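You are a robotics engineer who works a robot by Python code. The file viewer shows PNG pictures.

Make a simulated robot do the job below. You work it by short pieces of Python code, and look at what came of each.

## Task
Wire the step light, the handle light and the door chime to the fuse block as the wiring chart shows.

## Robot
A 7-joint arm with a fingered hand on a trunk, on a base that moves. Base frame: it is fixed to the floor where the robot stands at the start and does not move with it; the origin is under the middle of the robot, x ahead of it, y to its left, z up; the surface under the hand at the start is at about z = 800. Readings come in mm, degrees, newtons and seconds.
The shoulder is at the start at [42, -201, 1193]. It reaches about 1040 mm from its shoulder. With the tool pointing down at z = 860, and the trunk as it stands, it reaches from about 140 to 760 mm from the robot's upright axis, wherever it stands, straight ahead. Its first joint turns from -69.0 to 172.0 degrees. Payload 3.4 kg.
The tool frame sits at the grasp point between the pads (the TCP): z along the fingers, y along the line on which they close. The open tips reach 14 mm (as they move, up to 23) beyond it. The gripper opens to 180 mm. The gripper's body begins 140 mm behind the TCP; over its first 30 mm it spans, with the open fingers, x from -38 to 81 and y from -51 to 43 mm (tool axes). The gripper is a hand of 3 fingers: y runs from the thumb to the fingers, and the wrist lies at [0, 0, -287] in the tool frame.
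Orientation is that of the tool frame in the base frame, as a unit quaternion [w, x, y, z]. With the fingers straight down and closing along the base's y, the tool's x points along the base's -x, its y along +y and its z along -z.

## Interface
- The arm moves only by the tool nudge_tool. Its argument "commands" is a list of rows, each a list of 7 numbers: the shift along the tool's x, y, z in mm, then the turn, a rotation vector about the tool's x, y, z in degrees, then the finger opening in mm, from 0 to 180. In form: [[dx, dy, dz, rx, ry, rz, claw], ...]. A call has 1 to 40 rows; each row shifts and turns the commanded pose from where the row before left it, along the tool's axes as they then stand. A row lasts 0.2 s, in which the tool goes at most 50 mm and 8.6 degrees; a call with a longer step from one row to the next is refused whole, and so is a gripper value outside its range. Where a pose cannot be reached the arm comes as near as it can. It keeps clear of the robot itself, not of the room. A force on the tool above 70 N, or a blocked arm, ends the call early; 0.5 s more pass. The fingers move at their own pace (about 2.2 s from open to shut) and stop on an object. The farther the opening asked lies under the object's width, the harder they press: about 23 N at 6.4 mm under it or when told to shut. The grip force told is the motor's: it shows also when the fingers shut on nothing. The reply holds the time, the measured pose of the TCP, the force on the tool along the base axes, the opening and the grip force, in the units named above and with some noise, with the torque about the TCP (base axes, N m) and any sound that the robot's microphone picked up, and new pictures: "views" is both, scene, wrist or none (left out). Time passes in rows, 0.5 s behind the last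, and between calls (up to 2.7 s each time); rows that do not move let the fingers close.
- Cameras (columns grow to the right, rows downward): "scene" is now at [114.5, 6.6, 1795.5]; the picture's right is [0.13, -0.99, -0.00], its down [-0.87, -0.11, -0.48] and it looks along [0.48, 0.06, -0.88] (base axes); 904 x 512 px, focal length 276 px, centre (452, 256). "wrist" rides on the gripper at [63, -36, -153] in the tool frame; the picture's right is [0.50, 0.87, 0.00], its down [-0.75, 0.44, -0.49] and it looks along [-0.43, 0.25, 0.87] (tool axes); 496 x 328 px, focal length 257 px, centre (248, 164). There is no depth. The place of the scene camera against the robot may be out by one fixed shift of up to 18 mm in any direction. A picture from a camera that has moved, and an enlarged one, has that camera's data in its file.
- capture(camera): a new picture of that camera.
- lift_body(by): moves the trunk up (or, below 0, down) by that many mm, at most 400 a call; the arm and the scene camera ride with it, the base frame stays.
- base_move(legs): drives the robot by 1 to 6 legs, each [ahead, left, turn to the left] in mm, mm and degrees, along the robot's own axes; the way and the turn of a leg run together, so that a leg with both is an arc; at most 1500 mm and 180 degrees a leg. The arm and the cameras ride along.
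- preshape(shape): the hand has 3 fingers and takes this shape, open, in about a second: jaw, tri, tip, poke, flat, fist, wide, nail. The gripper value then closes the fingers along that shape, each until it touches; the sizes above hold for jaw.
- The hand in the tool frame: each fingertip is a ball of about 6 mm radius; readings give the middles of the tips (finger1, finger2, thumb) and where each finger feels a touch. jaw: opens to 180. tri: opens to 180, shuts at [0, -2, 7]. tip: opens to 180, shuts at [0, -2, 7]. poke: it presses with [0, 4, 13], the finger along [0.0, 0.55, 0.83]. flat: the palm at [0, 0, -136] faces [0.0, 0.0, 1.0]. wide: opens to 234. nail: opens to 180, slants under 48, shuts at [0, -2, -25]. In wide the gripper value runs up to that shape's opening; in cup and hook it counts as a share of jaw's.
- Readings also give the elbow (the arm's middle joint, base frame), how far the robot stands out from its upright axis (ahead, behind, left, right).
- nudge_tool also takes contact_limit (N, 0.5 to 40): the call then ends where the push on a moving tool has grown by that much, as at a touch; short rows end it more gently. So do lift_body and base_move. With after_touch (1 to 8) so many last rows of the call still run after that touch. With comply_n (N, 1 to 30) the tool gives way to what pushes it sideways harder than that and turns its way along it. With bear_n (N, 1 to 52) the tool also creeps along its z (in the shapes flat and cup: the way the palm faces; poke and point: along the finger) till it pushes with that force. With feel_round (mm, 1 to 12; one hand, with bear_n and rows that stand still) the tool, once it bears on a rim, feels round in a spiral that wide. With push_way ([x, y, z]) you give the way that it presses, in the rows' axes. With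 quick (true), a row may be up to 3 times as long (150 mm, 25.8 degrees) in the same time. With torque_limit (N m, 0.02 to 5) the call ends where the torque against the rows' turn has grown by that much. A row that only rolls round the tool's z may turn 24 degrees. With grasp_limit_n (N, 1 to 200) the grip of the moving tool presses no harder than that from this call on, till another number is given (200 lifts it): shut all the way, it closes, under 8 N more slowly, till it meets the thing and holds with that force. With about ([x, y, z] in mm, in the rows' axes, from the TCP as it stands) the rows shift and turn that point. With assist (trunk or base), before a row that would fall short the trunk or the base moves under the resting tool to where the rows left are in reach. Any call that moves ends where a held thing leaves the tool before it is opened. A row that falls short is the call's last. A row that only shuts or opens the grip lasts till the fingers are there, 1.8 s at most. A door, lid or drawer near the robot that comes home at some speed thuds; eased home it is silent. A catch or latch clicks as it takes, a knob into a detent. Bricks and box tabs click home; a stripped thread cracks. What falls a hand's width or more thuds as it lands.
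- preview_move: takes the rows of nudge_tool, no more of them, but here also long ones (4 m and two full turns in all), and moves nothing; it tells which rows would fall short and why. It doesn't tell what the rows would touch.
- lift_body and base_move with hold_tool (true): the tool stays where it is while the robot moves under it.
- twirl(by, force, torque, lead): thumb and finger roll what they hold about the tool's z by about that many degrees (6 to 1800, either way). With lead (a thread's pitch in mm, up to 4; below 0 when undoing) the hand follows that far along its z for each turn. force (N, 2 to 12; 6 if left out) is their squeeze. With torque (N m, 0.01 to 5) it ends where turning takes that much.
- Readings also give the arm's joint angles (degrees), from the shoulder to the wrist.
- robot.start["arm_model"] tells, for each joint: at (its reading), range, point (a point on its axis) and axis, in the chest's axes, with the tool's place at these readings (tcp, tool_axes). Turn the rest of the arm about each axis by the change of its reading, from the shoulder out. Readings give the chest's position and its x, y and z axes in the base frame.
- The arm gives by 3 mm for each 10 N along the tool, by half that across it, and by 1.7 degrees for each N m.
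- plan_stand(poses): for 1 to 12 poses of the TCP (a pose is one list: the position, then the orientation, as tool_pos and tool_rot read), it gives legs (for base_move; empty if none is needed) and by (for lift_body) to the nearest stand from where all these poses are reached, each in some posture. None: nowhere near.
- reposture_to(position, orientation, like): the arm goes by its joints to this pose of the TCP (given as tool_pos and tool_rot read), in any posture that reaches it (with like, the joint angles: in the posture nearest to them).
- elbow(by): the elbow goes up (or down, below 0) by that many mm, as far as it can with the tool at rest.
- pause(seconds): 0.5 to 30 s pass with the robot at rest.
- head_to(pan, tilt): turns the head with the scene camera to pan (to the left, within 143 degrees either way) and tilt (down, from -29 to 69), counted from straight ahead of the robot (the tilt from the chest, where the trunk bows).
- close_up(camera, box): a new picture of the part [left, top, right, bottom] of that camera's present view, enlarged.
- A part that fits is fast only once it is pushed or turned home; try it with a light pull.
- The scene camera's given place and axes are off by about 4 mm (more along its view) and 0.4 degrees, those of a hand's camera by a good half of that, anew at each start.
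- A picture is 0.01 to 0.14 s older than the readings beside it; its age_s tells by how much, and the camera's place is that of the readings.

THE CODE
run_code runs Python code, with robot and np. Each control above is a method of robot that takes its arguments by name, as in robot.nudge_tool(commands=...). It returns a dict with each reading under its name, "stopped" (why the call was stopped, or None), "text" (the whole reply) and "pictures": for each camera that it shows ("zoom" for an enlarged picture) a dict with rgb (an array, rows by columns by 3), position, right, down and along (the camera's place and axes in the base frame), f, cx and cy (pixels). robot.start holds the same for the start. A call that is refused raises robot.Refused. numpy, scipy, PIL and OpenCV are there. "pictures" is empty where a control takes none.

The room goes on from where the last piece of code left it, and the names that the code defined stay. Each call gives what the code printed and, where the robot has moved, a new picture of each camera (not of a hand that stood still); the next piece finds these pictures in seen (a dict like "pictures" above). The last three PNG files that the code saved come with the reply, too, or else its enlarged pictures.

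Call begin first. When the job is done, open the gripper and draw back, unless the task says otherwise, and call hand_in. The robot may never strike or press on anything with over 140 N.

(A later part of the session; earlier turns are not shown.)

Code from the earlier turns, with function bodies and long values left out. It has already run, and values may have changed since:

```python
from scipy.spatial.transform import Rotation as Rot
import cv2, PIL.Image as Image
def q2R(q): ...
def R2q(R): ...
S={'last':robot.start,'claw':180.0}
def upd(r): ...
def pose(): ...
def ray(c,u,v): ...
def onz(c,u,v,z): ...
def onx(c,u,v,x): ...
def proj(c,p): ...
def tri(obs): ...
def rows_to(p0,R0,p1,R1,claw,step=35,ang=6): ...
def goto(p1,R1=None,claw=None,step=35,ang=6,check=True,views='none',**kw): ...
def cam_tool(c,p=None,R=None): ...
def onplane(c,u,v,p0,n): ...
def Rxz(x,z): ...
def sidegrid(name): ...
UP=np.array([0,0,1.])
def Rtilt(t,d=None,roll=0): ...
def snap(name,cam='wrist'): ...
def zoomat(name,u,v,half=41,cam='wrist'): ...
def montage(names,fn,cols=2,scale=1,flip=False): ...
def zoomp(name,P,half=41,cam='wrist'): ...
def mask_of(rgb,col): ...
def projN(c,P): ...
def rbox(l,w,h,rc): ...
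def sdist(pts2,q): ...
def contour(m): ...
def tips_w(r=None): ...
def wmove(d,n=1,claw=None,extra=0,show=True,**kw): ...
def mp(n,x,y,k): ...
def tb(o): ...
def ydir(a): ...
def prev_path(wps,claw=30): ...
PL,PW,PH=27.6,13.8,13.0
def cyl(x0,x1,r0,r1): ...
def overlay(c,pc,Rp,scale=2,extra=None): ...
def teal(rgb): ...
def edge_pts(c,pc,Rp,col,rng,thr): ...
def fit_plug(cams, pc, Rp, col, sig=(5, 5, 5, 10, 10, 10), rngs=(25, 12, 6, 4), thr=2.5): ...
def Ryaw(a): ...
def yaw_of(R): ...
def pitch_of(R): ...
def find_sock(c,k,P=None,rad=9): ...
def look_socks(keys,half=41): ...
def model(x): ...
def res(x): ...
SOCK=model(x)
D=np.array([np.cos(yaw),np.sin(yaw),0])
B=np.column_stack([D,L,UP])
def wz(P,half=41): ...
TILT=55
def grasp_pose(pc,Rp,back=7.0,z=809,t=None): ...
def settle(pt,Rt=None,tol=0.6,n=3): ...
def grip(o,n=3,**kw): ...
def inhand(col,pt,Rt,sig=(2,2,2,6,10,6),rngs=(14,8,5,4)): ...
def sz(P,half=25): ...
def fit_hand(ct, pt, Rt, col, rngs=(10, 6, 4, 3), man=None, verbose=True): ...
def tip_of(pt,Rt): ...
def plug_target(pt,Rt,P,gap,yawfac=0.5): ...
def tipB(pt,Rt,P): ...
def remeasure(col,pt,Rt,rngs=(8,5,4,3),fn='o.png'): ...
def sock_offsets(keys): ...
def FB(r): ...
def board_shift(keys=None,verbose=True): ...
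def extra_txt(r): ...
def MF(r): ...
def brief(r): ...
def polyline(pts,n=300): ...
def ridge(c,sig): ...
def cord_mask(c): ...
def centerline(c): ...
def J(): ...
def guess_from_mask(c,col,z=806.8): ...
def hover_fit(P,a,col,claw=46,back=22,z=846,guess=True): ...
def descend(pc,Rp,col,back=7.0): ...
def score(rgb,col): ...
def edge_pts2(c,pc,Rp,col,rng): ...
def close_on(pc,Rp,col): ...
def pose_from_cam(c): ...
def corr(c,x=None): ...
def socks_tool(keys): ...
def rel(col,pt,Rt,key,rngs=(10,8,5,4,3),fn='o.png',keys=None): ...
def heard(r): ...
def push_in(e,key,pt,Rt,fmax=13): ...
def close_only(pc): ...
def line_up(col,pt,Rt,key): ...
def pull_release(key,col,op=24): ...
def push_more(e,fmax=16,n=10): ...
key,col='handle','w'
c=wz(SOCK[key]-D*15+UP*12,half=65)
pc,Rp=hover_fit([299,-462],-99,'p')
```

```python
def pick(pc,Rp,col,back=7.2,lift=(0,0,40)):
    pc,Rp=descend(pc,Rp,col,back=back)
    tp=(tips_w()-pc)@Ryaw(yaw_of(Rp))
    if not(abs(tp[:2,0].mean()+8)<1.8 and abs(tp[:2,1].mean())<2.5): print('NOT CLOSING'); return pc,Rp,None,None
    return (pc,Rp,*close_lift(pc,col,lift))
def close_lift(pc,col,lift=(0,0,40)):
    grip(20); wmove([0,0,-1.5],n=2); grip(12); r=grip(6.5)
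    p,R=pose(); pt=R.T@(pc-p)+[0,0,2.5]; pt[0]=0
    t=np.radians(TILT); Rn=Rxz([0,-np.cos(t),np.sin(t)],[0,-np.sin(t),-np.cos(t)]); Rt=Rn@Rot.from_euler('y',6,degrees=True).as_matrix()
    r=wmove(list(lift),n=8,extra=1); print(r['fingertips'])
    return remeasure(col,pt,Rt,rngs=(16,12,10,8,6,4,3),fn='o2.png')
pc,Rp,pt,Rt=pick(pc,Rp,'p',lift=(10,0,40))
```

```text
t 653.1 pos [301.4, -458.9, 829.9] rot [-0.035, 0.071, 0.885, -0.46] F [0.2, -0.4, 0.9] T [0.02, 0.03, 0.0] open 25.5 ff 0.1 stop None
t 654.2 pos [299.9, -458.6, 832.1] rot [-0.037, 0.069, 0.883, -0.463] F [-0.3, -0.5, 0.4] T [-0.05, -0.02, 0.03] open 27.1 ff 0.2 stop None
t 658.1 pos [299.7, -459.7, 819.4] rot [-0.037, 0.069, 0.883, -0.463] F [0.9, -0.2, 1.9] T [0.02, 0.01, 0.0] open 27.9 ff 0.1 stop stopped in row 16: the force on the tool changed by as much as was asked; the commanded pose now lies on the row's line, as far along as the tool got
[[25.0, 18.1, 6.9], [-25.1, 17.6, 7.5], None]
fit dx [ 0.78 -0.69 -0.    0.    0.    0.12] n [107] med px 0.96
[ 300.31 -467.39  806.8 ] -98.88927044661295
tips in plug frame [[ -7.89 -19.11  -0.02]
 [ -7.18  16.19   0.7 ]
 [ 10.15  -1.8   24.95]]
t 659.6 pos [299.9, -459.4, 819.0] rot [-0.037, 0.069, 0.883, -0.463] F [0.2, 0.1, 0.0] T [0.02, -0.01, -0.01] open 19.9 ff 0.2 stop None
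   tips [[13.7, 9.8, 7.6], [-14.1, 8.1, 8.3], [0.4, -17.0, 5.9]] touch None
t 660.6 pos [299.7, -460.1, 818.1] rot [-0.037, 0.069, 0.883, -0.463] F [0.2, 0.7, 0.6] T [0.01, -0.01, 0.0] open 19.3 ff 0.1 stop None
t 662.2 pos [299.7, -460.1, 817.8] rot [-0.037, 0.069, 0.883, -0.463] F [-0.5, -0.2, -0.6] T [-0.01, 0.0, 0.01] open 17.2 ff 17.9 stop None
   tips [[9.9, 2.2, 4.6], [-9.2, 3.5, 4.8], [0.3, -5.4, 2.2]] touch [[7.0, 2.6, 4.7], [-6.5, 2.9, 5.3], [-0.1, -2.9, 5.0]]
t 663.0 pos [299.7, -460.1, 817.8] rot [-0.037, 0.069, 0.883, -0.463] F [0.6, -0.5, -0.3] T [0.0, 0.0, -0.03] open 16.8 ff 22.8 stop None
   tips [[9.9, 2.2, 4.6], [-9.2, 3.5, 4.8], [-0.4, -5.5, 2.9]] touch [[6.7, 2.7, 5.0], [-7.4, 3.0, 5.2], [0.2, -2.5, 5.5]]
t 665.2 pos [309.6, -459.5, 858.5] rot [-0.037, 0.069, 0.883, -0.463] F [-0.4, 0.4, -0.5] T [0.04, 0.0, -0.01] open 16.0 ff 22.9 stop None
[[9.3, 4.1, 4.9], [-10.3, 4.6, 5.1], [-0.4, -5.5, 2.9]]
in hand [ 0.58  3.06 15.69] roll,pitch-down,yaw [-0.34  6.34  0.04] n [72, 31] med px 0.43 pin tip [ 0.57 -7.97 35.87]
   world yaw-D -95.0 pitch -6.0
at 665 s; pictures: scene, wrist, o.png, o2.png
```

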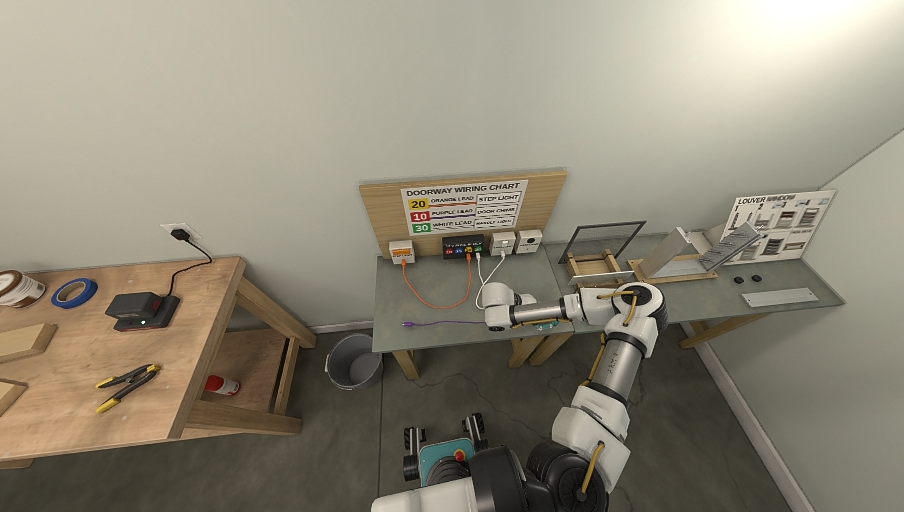

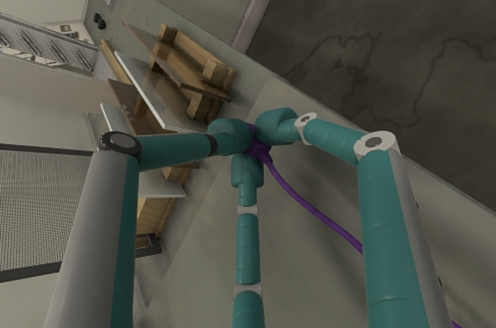

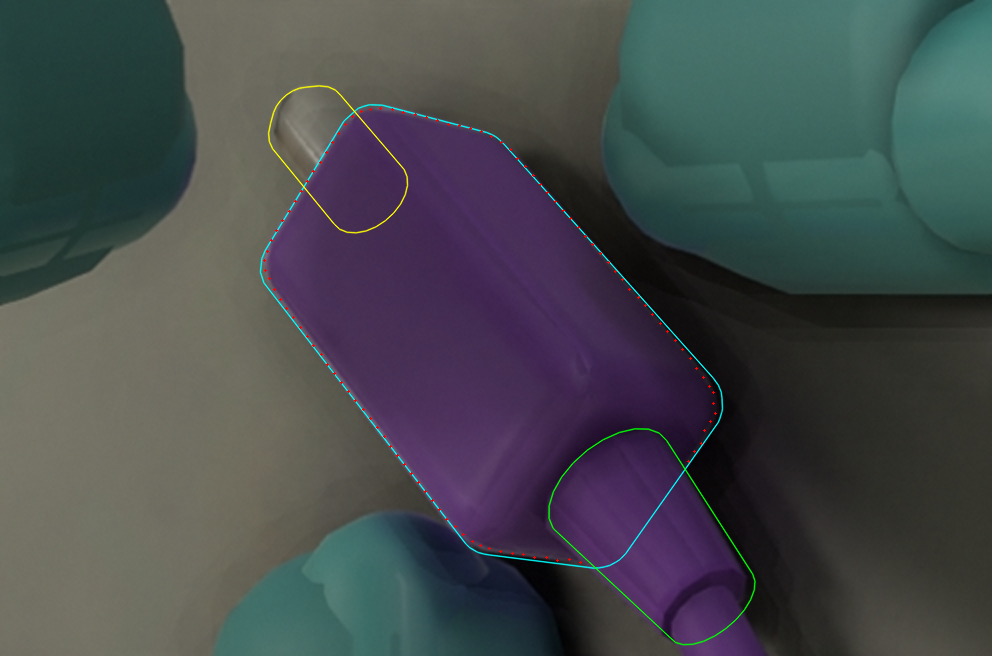

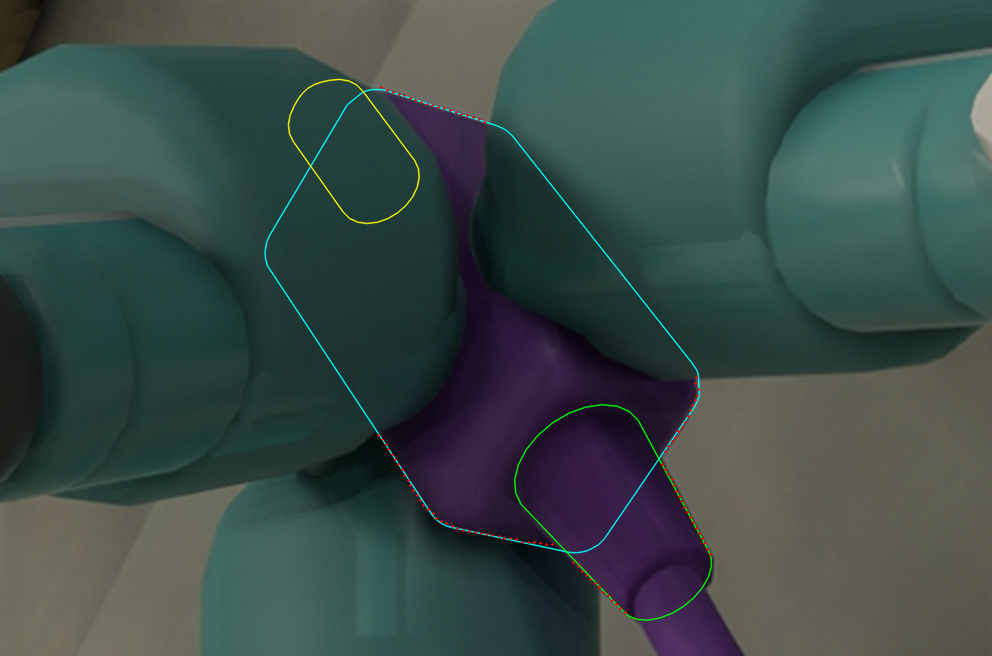

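```python
r=goto([370,-440,980],Rtilt(55,ydir(-85),-90),step=10,ang=3); J()
r=goto([500,-445,970],Rtilt(58,ydir(-40),-90),step=10,ang=3); J()
r=goto([550,-458,872],Rtilt(62,D,-90),step=10,ang=3); J()
pt,Rt=remeasure('p',pt,Rt,rngs=(12,10,8,6,4,3),fn=None)
pt,Rt,e=line_up('p',pt,Rt,'chime')
s=sz(np.array([480,-200,820.]),half=85); Image.fromarray(s['rgb']).save('o2.png')
```

```text
t 668.6 pos [369.0, -439.6, 979.0] rot [0.018, -0.037, 0.887, -0.46] F [0.0, -0.3, -0.3] T [0.01, -0.01, 0.03] open 15.4 ff 22.6 stop None
   J [119.9, 51.4, -130.8, 129.1, 69.2, -115.9, -22.7] elbow [155.8, -485.2, 1279.5]
t 672.5 pos [501.3, -445.1, 971.7] rot [0.207, -0.369, 0.791, -0.442] F [0.1, 0.0, -0.1] T [0.0, -0.01, -0.02] open 14.2 ff 22.7 stop None
   J [110.7, 68.7, -127.7, 128.4, 22.4, -86.8, -67.0] elbow [74.3, -550.5, 1206.6]
t 676.4 pos [551.1, -457.0, 873.3] rot [0.354, -0.584, 0.626, -0.375] F [-0.2, 0.4, -0.1] T [-0.02, 0.02, -0.02] open 13.8 ff 22.7 stop None
   J [91.6, 80.9, -123.7, 107.1, -16.4, -29.8, -68.3] elbow [-2.4, -577.7, 1165.4]
in hand [ 0.24  4.28 16.67] roll,pitch-down,yaw [-0.97 11.77 -0.39] n [75, 26] med px 0.51 pin tip [ 0.43 -4.79 37.8 ]
   world yaw-D -0.3 pitch -4.6
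t 677.5 pos [560.5, -461.1, 851.7] rot [0.374, -0.572, 0.61, -0.402] F [0.9, 0.5, 0.1] T [0.0, 0.0, -0.02] open 13.7 ff 23.0 stop None
in hand [ 0.43  4.18 16.28] roll,pitch-down,yaw [-0.83 12.1  -0.39] n [72, 26] med px 0.50 pin tip [ 0.62 -4.77 37.47]
   world yaw-D -0.4 pitch -0.5
   sockets ['chime'] shift [ 0.37 -0.87  0.99] TIP-HOLE [-27.22  -1.38  -2.2 ]
t 679.4 pos [572.8, -461.7, 853.8] rot [0.375, -0.57, 0.609, -0.404] F [0.3, 0.1, -0.3] T [0.0, -0.01, -0.01] open 13.7 ff 23.2 stop None
in hand [ 0.24  4.29 16.71] roll,pitch-down,yaw [-0.9  11.84 -0.52] n [74, 26] med px 0.51 pin tip [ 0.49 -4.75 37.86]
   world yaw-D -0.6 pitch 0.1
   sockets [] shift [0. 0. 0.] TIP-HOLE [-11.88   0.82  -0.39]
[[9.3, 4.1, 4.9], [-10.3, 4.6, 5.1], [0.0, -5.9, 4.9]]
at 680 s; pictures: scene, wrist, o.png, o2.png
```

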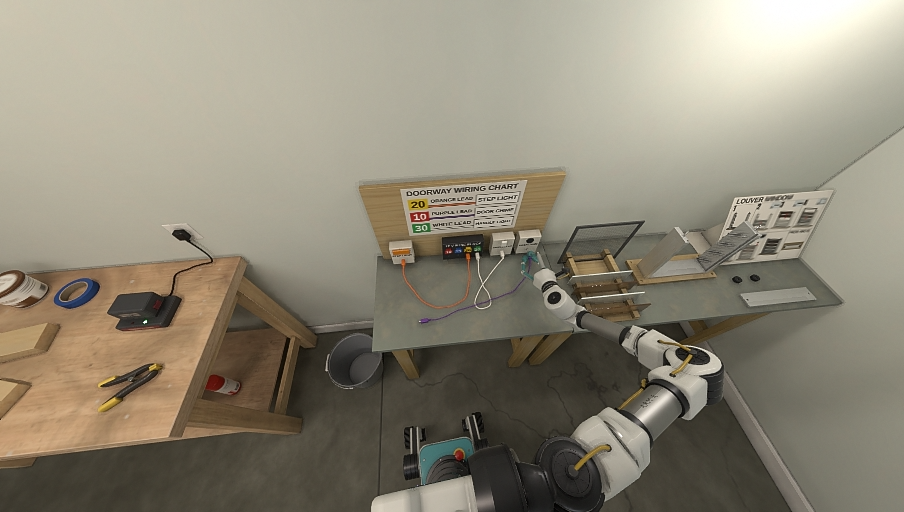

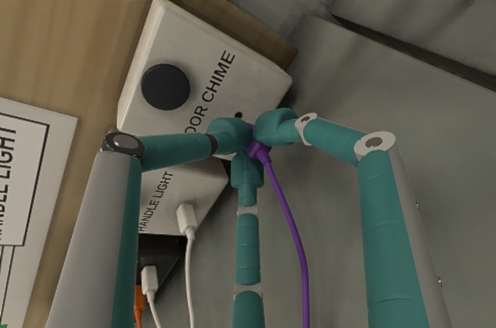

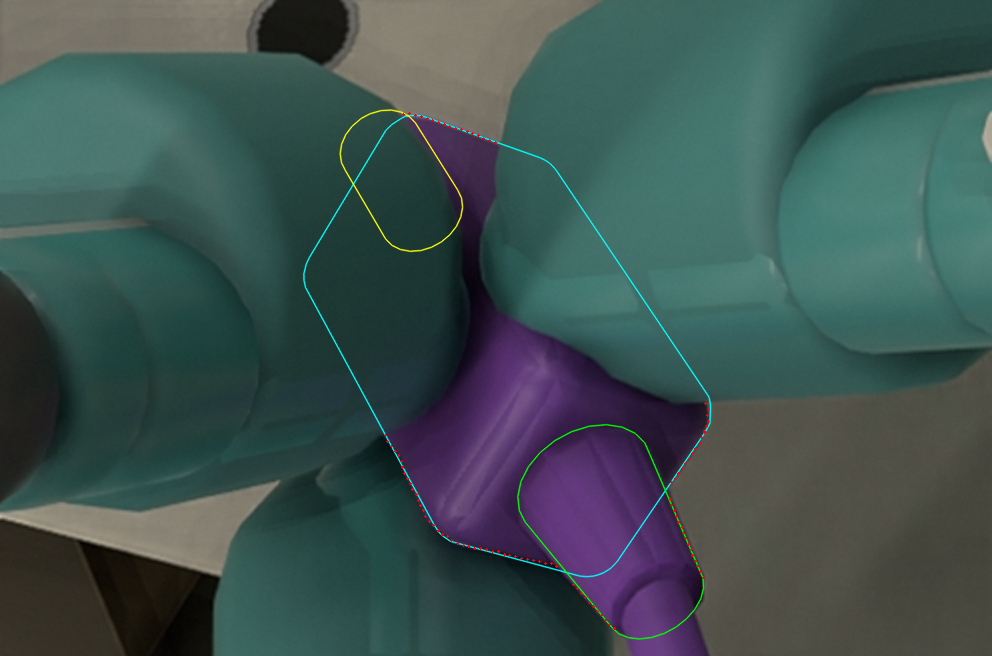

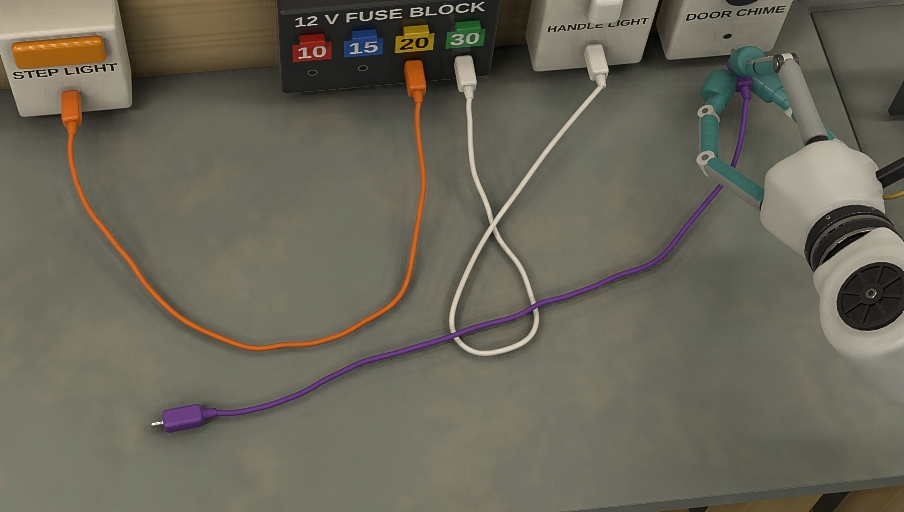

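```python
r=wmove(-D*4,n=2,extra=2)
pt,Rt,e=rel('p',pt,Rt,'chime',fn='o2.png')
def push_in2(e,fmax=15):
    p0=pose()[0]; dep=lambda: (B.T@(pose()[0]-p0)+e).round(1)
    r=wmove(B@np.array([-e[0]-5,-e[1],-e[2]]),n=5,extra=2,show=False); d=dep(); print('near',d)
    if np.hypot(d[1],d[2])>1.0:
        r=wmove(B@np.array([0,-d[1],-d[2]])*0.7,n=1,extra=2,show=False); print('near',dep())
    r=wmove(D*10,n=14,contact_limit=3,show=False); print('touch',dep(),FB(r),r['stopped'] is not None,heard(r))
    r=wmove(D*1,n=2,extra=3,show=False)
    return push_more(dep(),fmax=fmax,n=18)
if np.hypot(e[1],e[2])<3:
    print(push_in2(e))
    pt_,Rt_,e_=rel('p',pt+[0.3,2.5,-1],Rt,'chime',rngs=(14,12,10,8,5,4,3))
```

```text
t 680.7 pos [569.1, -460.4, 852.7] rot [0.375, -0.57, 0.609, -0.404] F [0.8, -0.9, -0.2] T [0.0, 0.01, -0.02] open 13.7 ff 22.8 stop None
in hand [ 0.3   4.23 16.63] roll,pitch-down,yaw [-0.53 11.84 -0.52] n [73, 26] med px 0.53 pin tip [ 0.53 -4.81 37.78]
   world yaw-D -0.5 pitch 0.1
   sockets ['chime'] shift [ 0.3  -0.59  0.82] TIP-HOLE [-16.55   0.84  -1.46]
near [-5.9 -0.2 -0.4]
touch [4.4 0.7 0.9] [-1.9 -0.1 -0.3] True []
0 [4.7 0.6 0.1] [-3.4  1.3 -0.8] 14.8 []
1 [ 5.2  1.  -0.4] [-4.6  0.4 -0.4] 14.8 []
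2 [6.1 0.3 0. ] [-5.4  0.3 -0.5] 14.7 []
3 [6.9 0.6 0.1] [-7.7  0.4  0. ] 14.8 []
4 [7.2 0.5 0.3] [-8.2  1.1  0.4] 14.8 []
5 [ 9.1  1.5 -0.2] [-10.3  -0.4   0.4] 14.8 []
6 [ 9.5  1.6 -0.1] [-11.1  -0.2   0.3] 14.8 []
7 [11.2  0.6 -0.7] [-9.2  0.   0.6] 14.9 ['heard: snap']
8 [12.8  0.9 -0.5] [-9.7  0.3  0.5] 14.7 []
9 [13.   0.8 -0.8] [-11.8   0.1   1.2] 14.7 []
10 [13.3  0.6 -0.6] [-14.    0.4   0.4] 15.1 []
11 [13.3  0.6 -0.5] [-14.    0.4   0.1] 15.1 []
12 [13.3  0.6 -0.6] [-14.4   0.2   0.2] 15.1 []
True
in hand [-0.03  5.48 15.57] roll,pitch-down,yaw [ 0.83 11.95 -0.42] n [73, 26] med px 0.47 pin tip [ 0.11 -3.53 36.73]
   world yaw-D -0.1 pitch -0.3
   sockets [] shift [0. 0. 0.] TIP-HOLE [12.09 -0.01 -0.7 ]
at 701 s; pictures: scene, wrist, o2.png, o.png
```

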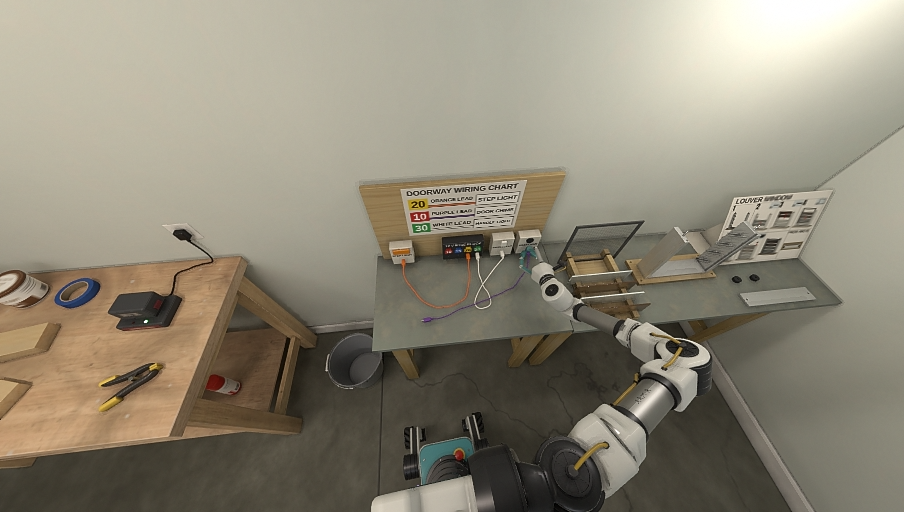

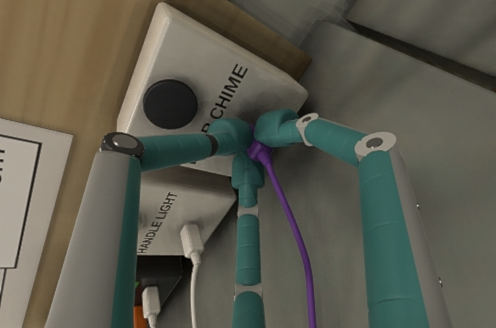

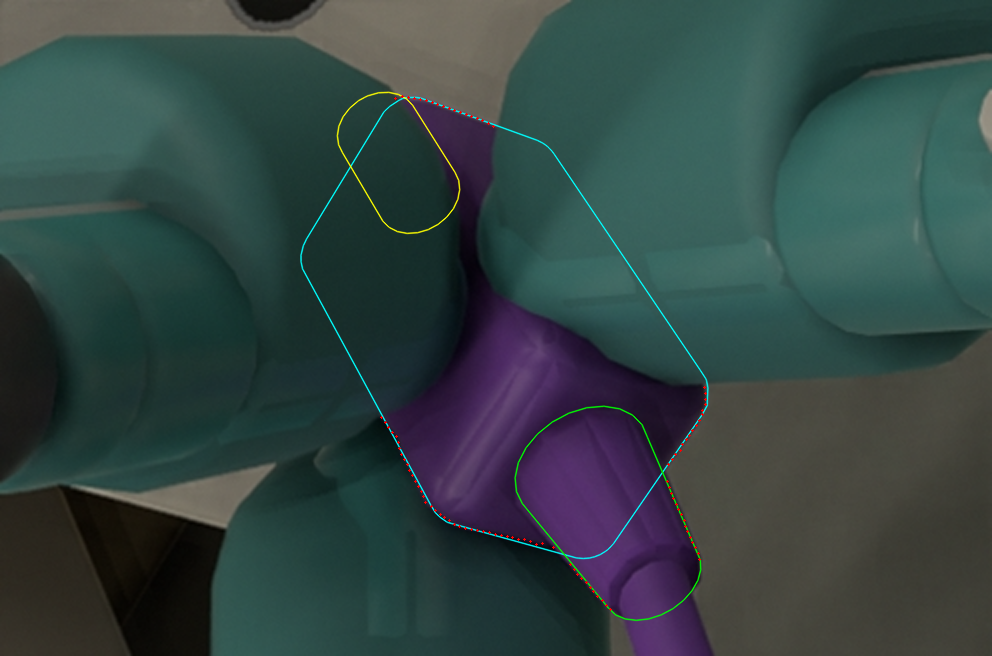

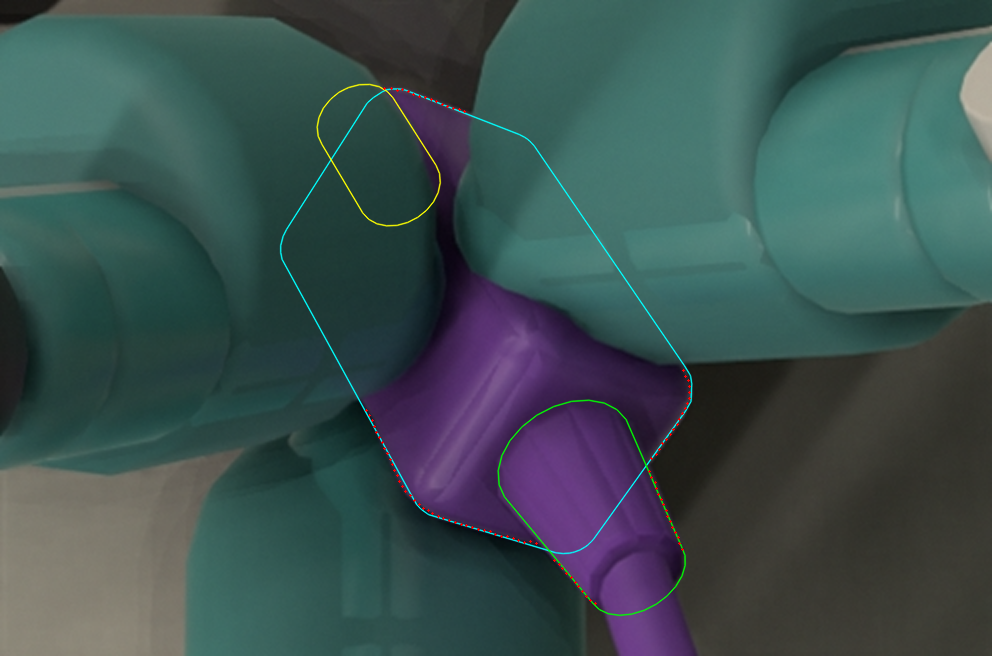

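```python
def pull_release(key,col,op=23):
    r=S['last']
    for i in range(14):
        F=MF(r); r=wmove(-D*(2.5 if F[0]<-2.5 else 1.0)+B@np.array([0,F[1],F[2]])*0.25,n=2,extra=3,show=False)
        if heard(r): print(heard(r))
        if MF(r)[0]>2.5: break
    print('pull',i,MF(r),r['tool_pos'])
    for i in range(3):
        F=MF(r)
        if np.linalg.norm(F)<1: break
        r=wmove(B@(F*0.5),n=2,extra=3,show=False)
    print('neutral',MF(r))
    grip(18); grip(op)
    r=wmove(-D*14+UP*5,n=6,contact_limit=3)
    if r['stopped']: return
    r=wmove(-D*25+UP*30,n=6,contact_limit=3)
    if r['stopped']: return
    grip(60,n=2)
    c=wz(SOCK[key]-D*15,half=60)
    pc,Rp,E=fit_plug([c],SOCK[key]-D*PL/2,B,col,sig=(3,1,1,5,3,3),rngs=(14,8,6,4))
    print('front face rel hole',B.T@(pc+Rp[:,0]*PL/2-SOCK[key]),'pitch',pitch_of(Rp))
    Image.fromarray(cv2.resize(c['rgb'],None,fx=2,fy=2,interpolation=cv2.INTER_CUBIC)).save('o.png')
pull_release('chime','p')
```

```text
pull 4 [ 5.1  0.  -1.8] [596.8, -462.8, 853.4]
neutral [-1.3 -0.2 -0.2]
t 711.3 pos [597.6, -462.2, 853.6] rot [0.375, -0.57, 0.609, -0.404] F [-0.6, 0.2, 0.8] T [0.01, 0.02, -0.01] open 16.8 ff 0.0 stop None
   tips [[12.3, 5.6, 5.9], [-11.1, 5.3, 5.5], [0.9, -7.4, 4.4]] touch [[7.0, 4.8, 5.3], [-6.8, 4.9, 6.8], None]
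t 712.3 pos [597.9, -462.2, 853.2] rot [0.375, -0.57, 0.609, -0.404] F [0.0, 0.1, 0.6] T [-0.01, 0.0, -0.02] open 22.9 ff 0.1 stop None
   tips [[12.4, 6.1, 5.4], [-13.8, 6.4, 5.7], [0.1, -10.2, 5.2]] touch None
t 714.2 pos [584.8, -461.9, 859.2] rot [0.375, -0.57, 0.609, -0.404] F [-1.3, 0.1, -0.8] T [0.0, 0.01, -0.02] open 21.7 ff 0.1 stop None
t 716.3 pos [558.8, -459.6, 888.1] rot [0.375, -0.57, 0.609, -0.404] F [-0.1, -1.4, -0.9] T [-0.02, 0.03, -0.02] open 24.2 ff 0.0 stop None
t 717.5 pos [558.5, -459.3, 888.9] rot [0.375, -0.57, 0.609, -0.404] F [0.2, -0.6, -0.2] T [0.01, -0.04, -0.02] open 59.9 ff 0.0 stop None
   tips [[29.9, 18.2, 6.4], [-30.6, 18.1, 6.6], [0.1, -35.3, 7.0]] touch None
fit dx [ 1.38 -0.2  -0.48  0.62  0.29  0.26] n [106] med px 0.25
front face rel hole [ 1.39 -0.04 -0.55] pitch -0.28644007624195084
at 718 s; pictures: scene, wrist, o.png
```

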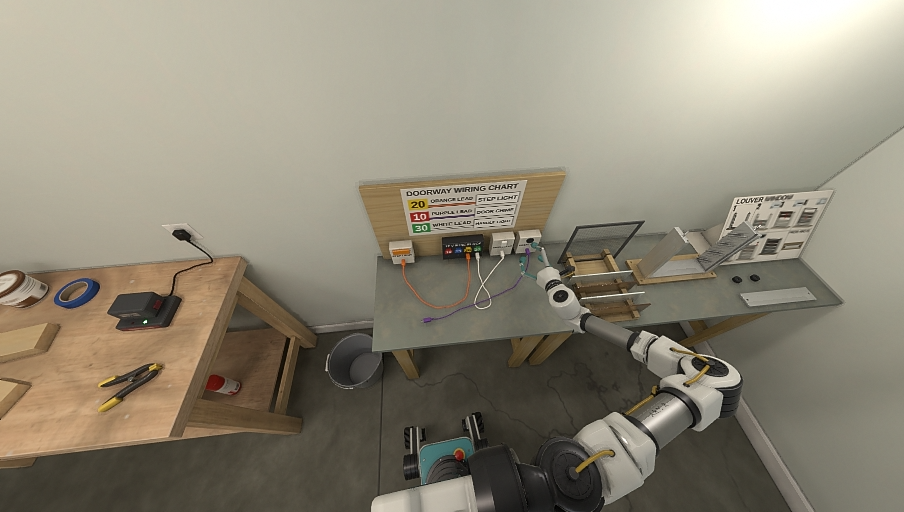

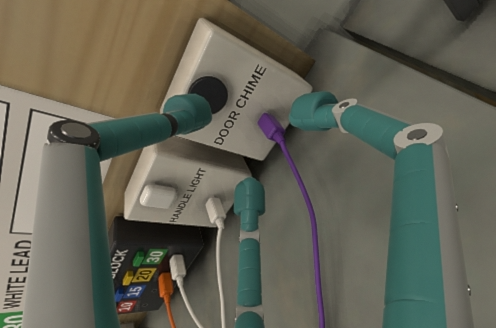

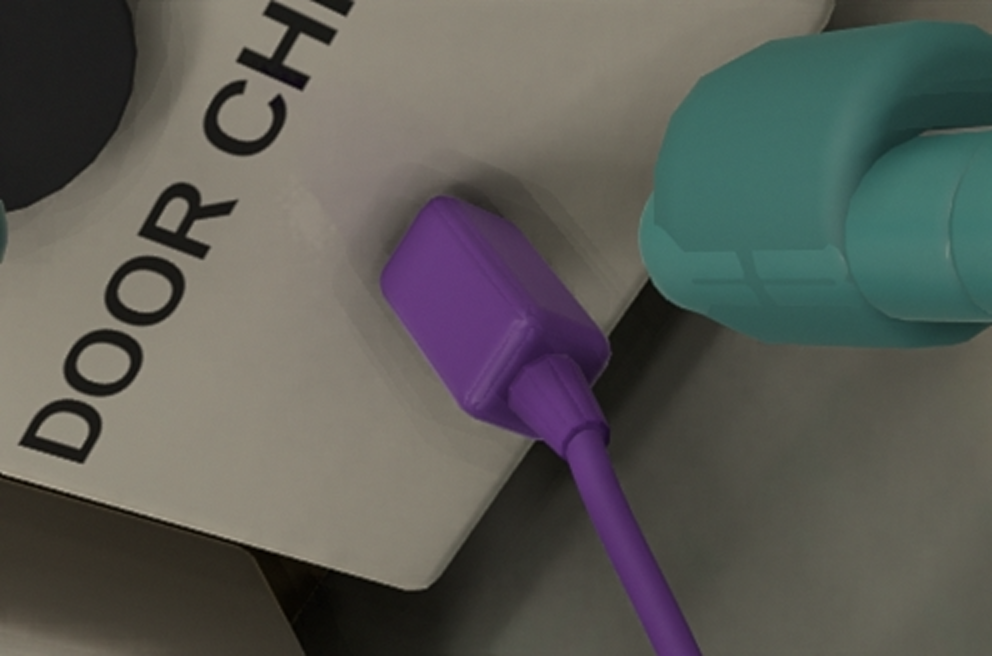

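```python
r=goto([520,-430,950],claw=46,step=15)
s=sz(np.array([385,-20,807.]),half=30); P=guess_from_mask(s,'p'); print(P); Image.fromarray(s['rgb']).save('o2.png')
r=goto([500,-150,950],Rtilt(55,ydir(0),-90),step=25,ang=5); J()
if S['last']['elbow'][2]<1180: r=upd(robot.elbow(by=1200-S['last']['elbow'][2])); J()
r=goto([430,-60,920],Rtilt(55,ydir(60),-90),step=20,ang=4); J()
r=goto([395,-50,890],Rtilt(55,ydir(97),-90),step=20,ang=4); J()
```

```text
t 719.3 pos [519.7, -432.2, 950.0] rot [0.375, -0.57, 0.609, -0.404] F [-0.3, 0.5, -0.2] T [0.0, 0.02, -0.04] open 44.6 ff 0.0 stop None
[394.71  -0.5  806.8 ]
t 722.7 pos [499.3, -149.2, 951.0] rot [0.329, -0.626, 0.627, -0.325] F [0.9, -0.4, -0.6] T [0.0, -0.03, 0.02] open 44.6 ff 0.0 stop None
   J [93.6, 53.1, -114.8, 135.2, 13.9, -76.2, -78.3] elbow [165.3, -490.0, 1180.0]
t 726.3 pos [429.1, -59.2, 919.1] rot [-0.447, 0.856, -0.233, 0.118] F [0.2, 0.0, 0.1] T [-0.04, 0.04, 0.0] open 44.6 ff 0.1 stop None
   J [111.2, 61.6, -137.8, 127.5, 26.3, -7.1, -127.1] elbow [110.9, -528.6, 1232.7]
t 730.1 pos [395.3, -50.0, 890.6] rot [-0.461, 0.885, 0.057, -0.027] F [0.6, -0.1, 0.3] T [-0.01, 0.01, 0.01] open 44.8 ff 0.1 stop None
   J [89.7, 55.0, -111.7, 93.5, -30.6, 49.5, -95.1] elbow [152.5, -498.8, 1158.0]
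at 730 s; pictures: scene, wrist, o2.png
```

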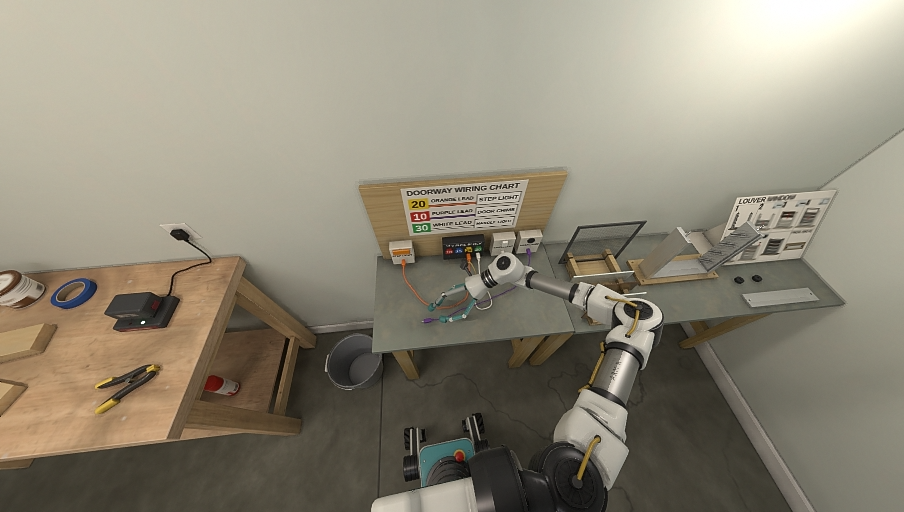

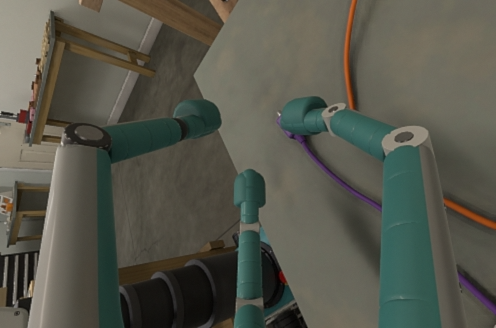

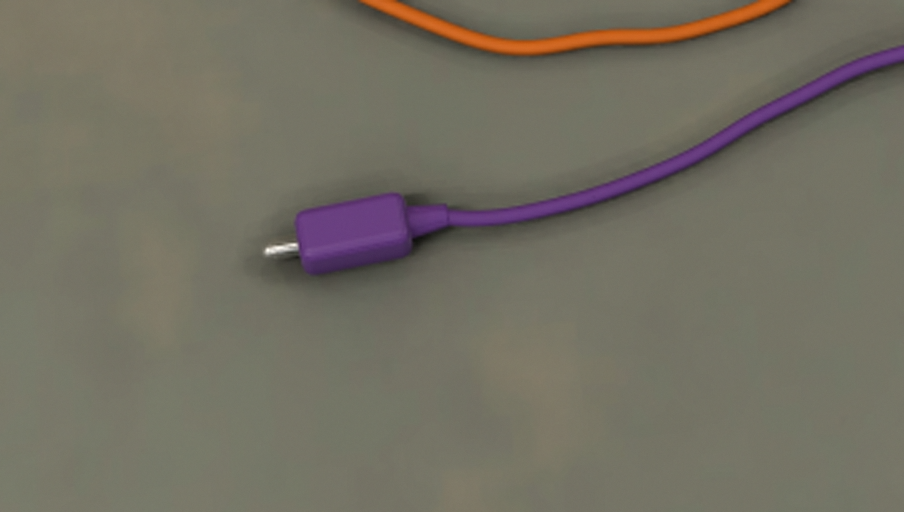

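```python
r=upd(robot.elbow(by=70)); J()
pc,Rp=hover_fit([390,-9],92,'p')
```

```text
J [106.8, 50.3, -137.1, 97.4, -9.6, 43.3, -110.7] elbow [173.0, -482.4, 1223.5]
t 732.8 pos [389.8, -32.9, 846.5] rot [-0.46, 0.888, 0.014, -0.009] F [-0.2, -0.3, 0.7] T [0.01, -0.02, 0.03] open 44.8 ff 0.1 stop None
   J [98.4, 51.5, -131.5, 99.9, -13.8, 34.0, -107.4] elbow [170.4, -487.4, 1184.8]
fit dx [-0.54 -2.23 -0.   -0.    0.    0.94] n [89] med px 0.71
[394.77  -4.42 806.8 ] 92.93866422860931
at 733 s; pictures: scene, wrist, o.png
```

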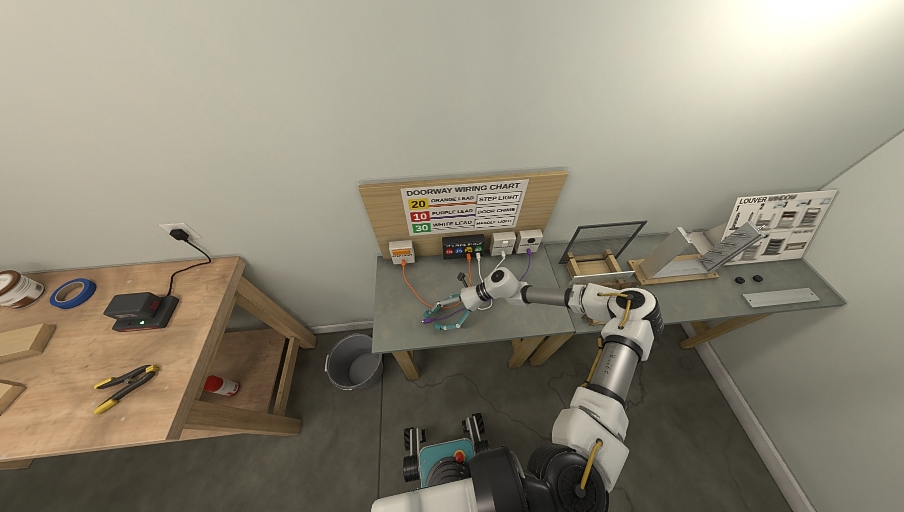

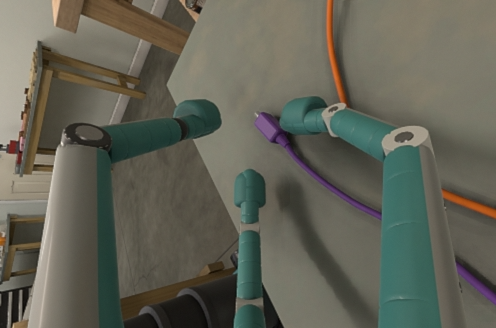

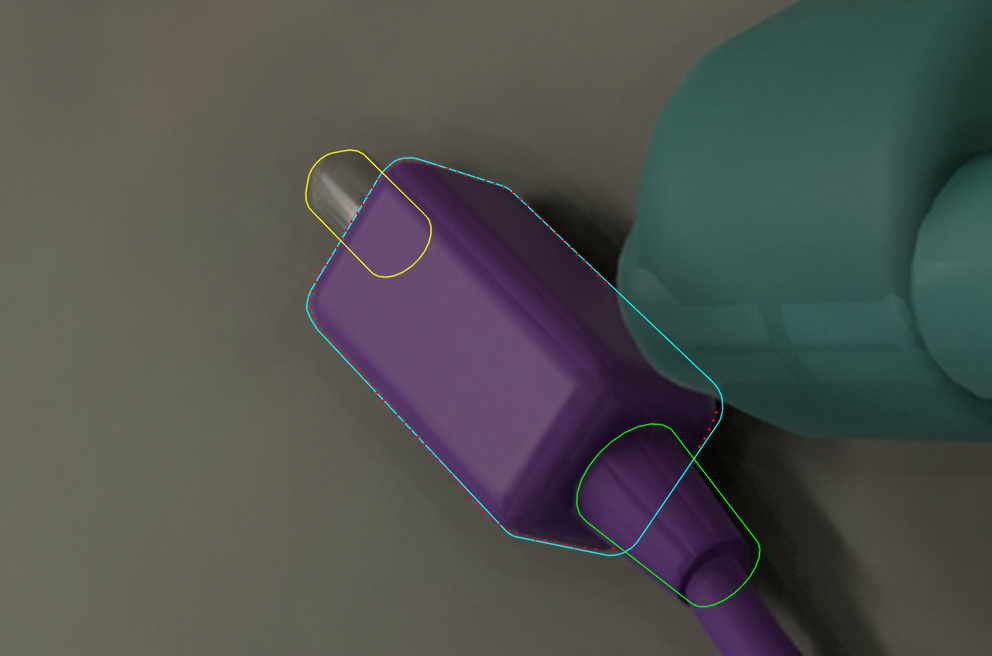

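```python
pc,Rp,pt,Rt=pick(pc,Rp,'p',lift=(0,-8,40)); J()
```

```text
t 734.5 pos [395.3, -11.8, 830.2] rot [-0.46, 0.887, 0.023, -0.011] F [-1.0, 0.5, 0.0] T [-0.01, 0.02, 0.0] open 26.5 ff 0.1 stop None
t 736.0 pos [397.4, -14.2, 831.4] rot [-0.463, 0.886, 0.023, -0.01] F [0.6, 0.4, 0.2] T [-0.01, -0.02, -0.04] open 27.3 ff 0.0 stop None
t 739.6 pos [395.9, -13.2, 818.7] rot [-0.463, 0.886, 0.023, -0.01] F [0.1, 0.2, 2.7] T [-0.02, 0.02, 0.03] open 27.7 ff 0.1 stop stopped in row 16: the force on the tool changed by as much as was asked; the commanded pose now lies on the row's line, as far along as the tool got
[[25.1, 18.1, 7.2], [-24.6, 18.1, 7.1], None]
fit dx [-1.37 -1.17 -0.    0.    0.   -0.93] n [87] med px 0.81
[393.39  -5.59 806.8 ] 92.00721673973426
tips in plug frame [[ -7.56 -19.58   0.23]
 [ -7.28  15.32   0.04]
 [ 10.57  -1.12  24.52]]
t 741.2 pos [395.9, -13.4, 818.5] rot [-0.463, 0.886, 0.023, -0.01] F [0.0, -0.1, 1.2] T [-0.03, 0.0, -0.01] open 19.8 ff 0.1 stop None
   tips [[15.3, 8.6, 7.0], [-15.3, 9.1, 7.7], [-0.6, -16.5, 7.1]] touch [None, [-22.1, 16.7, 7.9], None]
t 742.4 pos [397.0, -13.4, 817.4] rot [-0.463, 0.886, 0.023, -0.01] F [0.2, 1.4, 2.6] T [0.0, 0.01, 0.01] open 19.6 ff 0.1 stop None
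t 744.1 pos [396.9, -14.4, 818.0] rot [-0.463, 0.886, 0.023, -0.01] F [-0.3, 1.1, -0.4] T [0.02, -0.01, 0.02] open 15.5 ff 13.9 stop None
   tips [[9.8, 3.1, 6.4], [-11.2, 4.6, 6.4], [0.3, -6.4, 3.8]] touch [[6.8, 3.9, 5.9], [-6.8, 3.5, 5.2], [-0.3, -3.3, 6.5]]
t 744.9 pos [396.8, -14.2, 818.1] rot [-0.463, 0.886, 0.023, -0.01] F [-1.2, -0.6, 0.2] T [0.02, 0.01, 0.01] open 15.3 ff 23.2 stop None
   tips [[9.8, 3.1, 6.4], [-9.6, 4.5, 4.9], [0.6, -5.1, 3.0]] touch [[7.3, 4.2, 6.0], [-6.4, 3.7, 6.3], [0.3, -2.2, 4.4]]
t 747.3 pos [396.7, -22.2, 856.1] rot [-0.463, 0.886, 0.023, -0.01] F [-0.6, -0.6, 0.0] T [0.0, 0.02, -0.02] open 15.2 ff 22.5 stop None
[[9.8, 3.1, 6.4], [-9.6, 4.5, 4.9], [0.6, -5.1, 3.0]]
in hand [ 0.79  3.05 15.17] roll,pitch-down,yaw [-1.81  8.64  1.7 ] n [66, 28] med px 0.49 pin tip [ 0.16 -7.15 35.78]
   world yaw-D 98.4 pitch -8.5
   J [95.1, 51.2, -125.5, 97.6, -18.6, 36.6, -103.2] elbow [172.9, -484.9, 1175.3]
at 747 s; pictures: scene, wrist, o.png, o2.png
```

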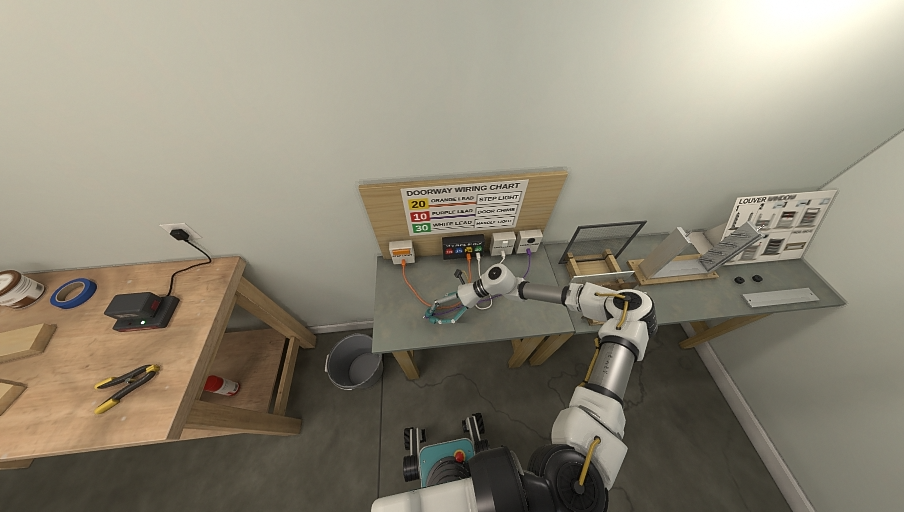

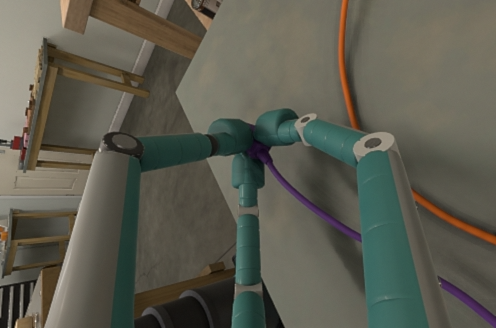

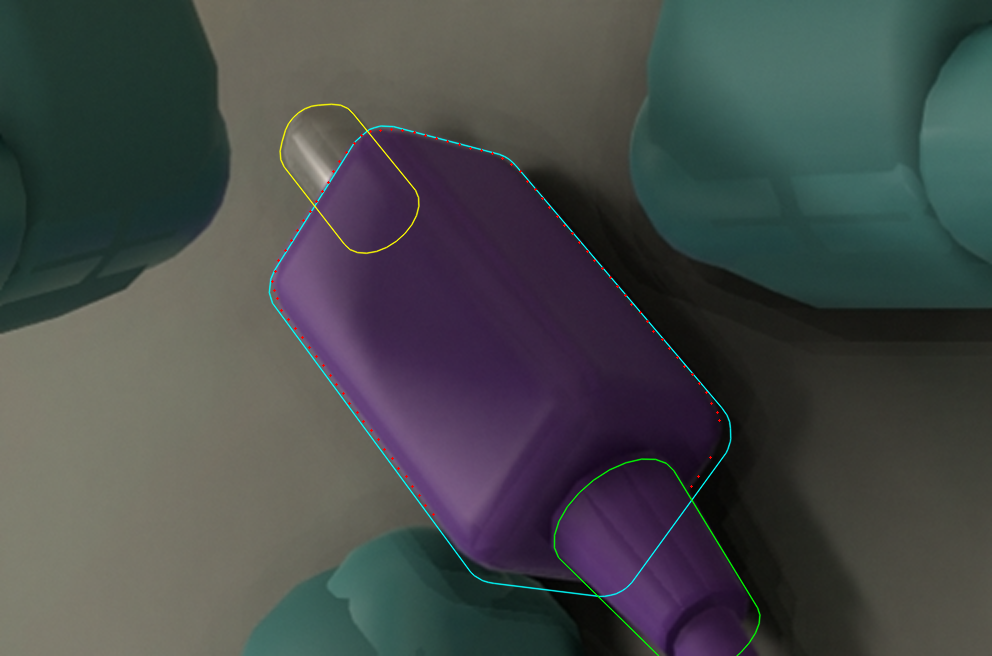

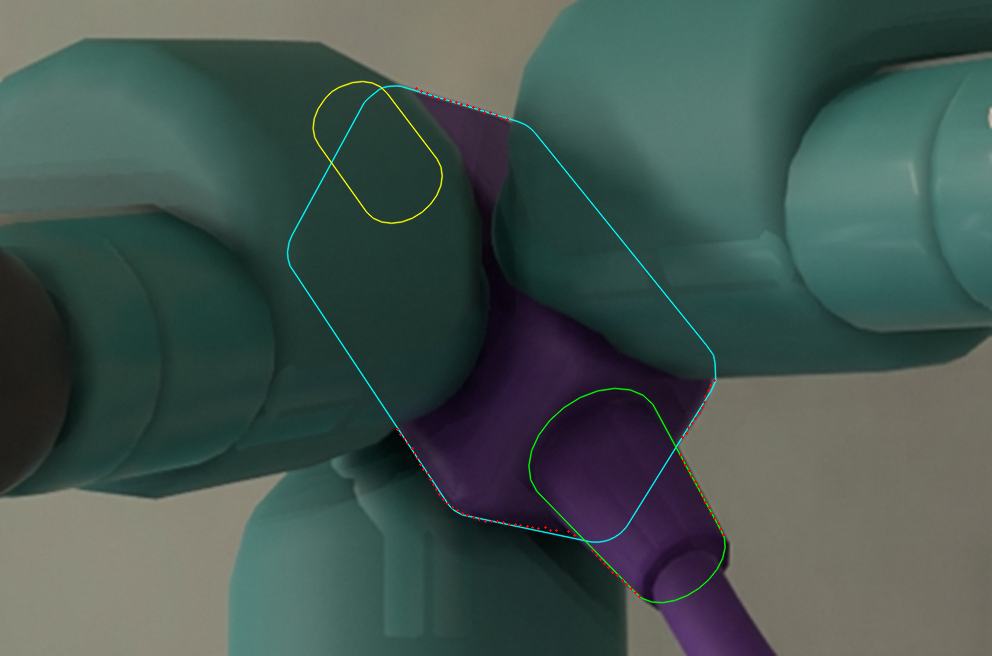

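```python
r=goto([410,-55,910],Rtilt(64,ydir(85),-90),step=8,ang=3); J()
if S['last']['joint angles'][4]<5: r=upd(robot.elbow(by=50)); J()
r=goto([450,-80,915],Rtilt(64,ydir(55),-90),step=8,ang=3); J()
r=goto([510,-105,905],Rtilt(64,ydir(25),-90),step=8,ang=3); J()
r=goto([570,-125,872],Rtilt(64,D,-90),step=8,ang=3); J()
pt,Rt=remeasure('p',pt,Rt,rngs=(12,10,8,6,4,3),fn=None)
pt,Rt,e=line_up('p',pt,Rt,'f10')
s=sz(np.array([520,-250,820.]),half=85); Image.fromarray(s['rgb']).save('o2.png')
```

```text
t 749.8 pos [409.8, -53.8, 909.4] rot [-0.529, 0.848, -0.034, 0.019] F [-0.3, 0.7, -0.7] T [-0.01, 0.0, 0.0] open 14.1 ff 23.3 stop None
   J [93.2, 60.3, -120.5, 102.1, -11.8, 36.4, -106.5] elbow [127.4, -522.6, 1168.9]
   J [106.2, 56.0, -139.4, 105.4, 7.4, 33.9, -122.6] elbow [141.2, -507.8, 1217.8]
t 754.0 pos [450.1, -79.4, 916.4] rot [-0.505, 0.808, -0.258, 0.161] F [1.1, 0.4, 0.3] T [0.03, -0.01, -0.02] open 13.5 ff 23.4 stop None
   J [81.6, 69.2, -110.1, 123.3, 8.3, -5.4, -119.1] elbow [68.0, -550.8, 1145.6]
t 757.3 pos [509.4, -105.1, 905.4] rot [-0.445, 0.716, -0.456, 0.284] F [0.5, 1.5, 0.7] T [0.03, 0.04, -0.01] open 14.1 ff 23.0 stop None
   J [61.8, 60.7, -90.7, 125.5, -6.2, -42.8, -98.8] elbow [91.8, -518.4, 1077.5]
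t 760.0 pos [570.5, -126.0, 870.7] rot [0.364, -0.577, 0.619, -0.389] F [0.2, 0.3, 0.9] T [-0.02, -0.01, 0.0] open 12.6 ff 22.7 stop None
   J [57.8, 41.8, -87.6, 113.8, -9.5, -75.4, -87.2] elbow [157.5, -433.6, 1011.3]
in hand [ 0.25  4.43 17.03] roll,pitch-down,yaw [-0.89 13.09  1.54] n [70, 22] med px 0.51 pin tip [-0.32 -4.15 38.37]
   world yaw-D 1.5 pitch -3.7
t 761.3 pos [586.4, -127.0, 855.4] rot [0.379, -0.564, 0.609, -0.41] F [0.5, 0.4, -0.6] T [-0.01, 0.0, -0.03] open 12.4 ff 22.6 stop None
in hand [ 0.21  4.5  17.07] roll,pitch-down,yaw [-0.83 13.21  1.19] n [70, 22] med px 0.51 pin tip [-0.22 -4.04 38.42]
   world yaw-D 0.8 pitch -0.4
   sockets ['f15', 'f10'] shift [ 1.11 -0.6   1.18] TIP-HOLE [-23.83   1.75   1.21]
t 763.5 pos [594.7, -127.3, 854.9] rot [0.379, -0.559, 0.61, -0.414] F [0.2, -0.2, -0.3] T [-0.01, -0.02, -0.04] open 12.8 ff 22.3 stop None
in hand [ 0.3   4.43 16.85] roll,pitch-down,yaw [-0.91 13.52  1.43] n [69, 22] med px 0.47 pin tip [-0.23 -3.99 38.25]
   world yaw-D 0.2 pitch -0.3
   sockets ['f15'] shift [ 0.03 -0.1   0.08] TIP-HOLE [-14.45  -0.55  -0.87]
[[9.8, 3.1, 6.4], [-10.6, 3.7, 5.1], [0.4, -4.9, 5.3]]
at 764 s; pictures: scene, wrist, o.png, o2.png
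```

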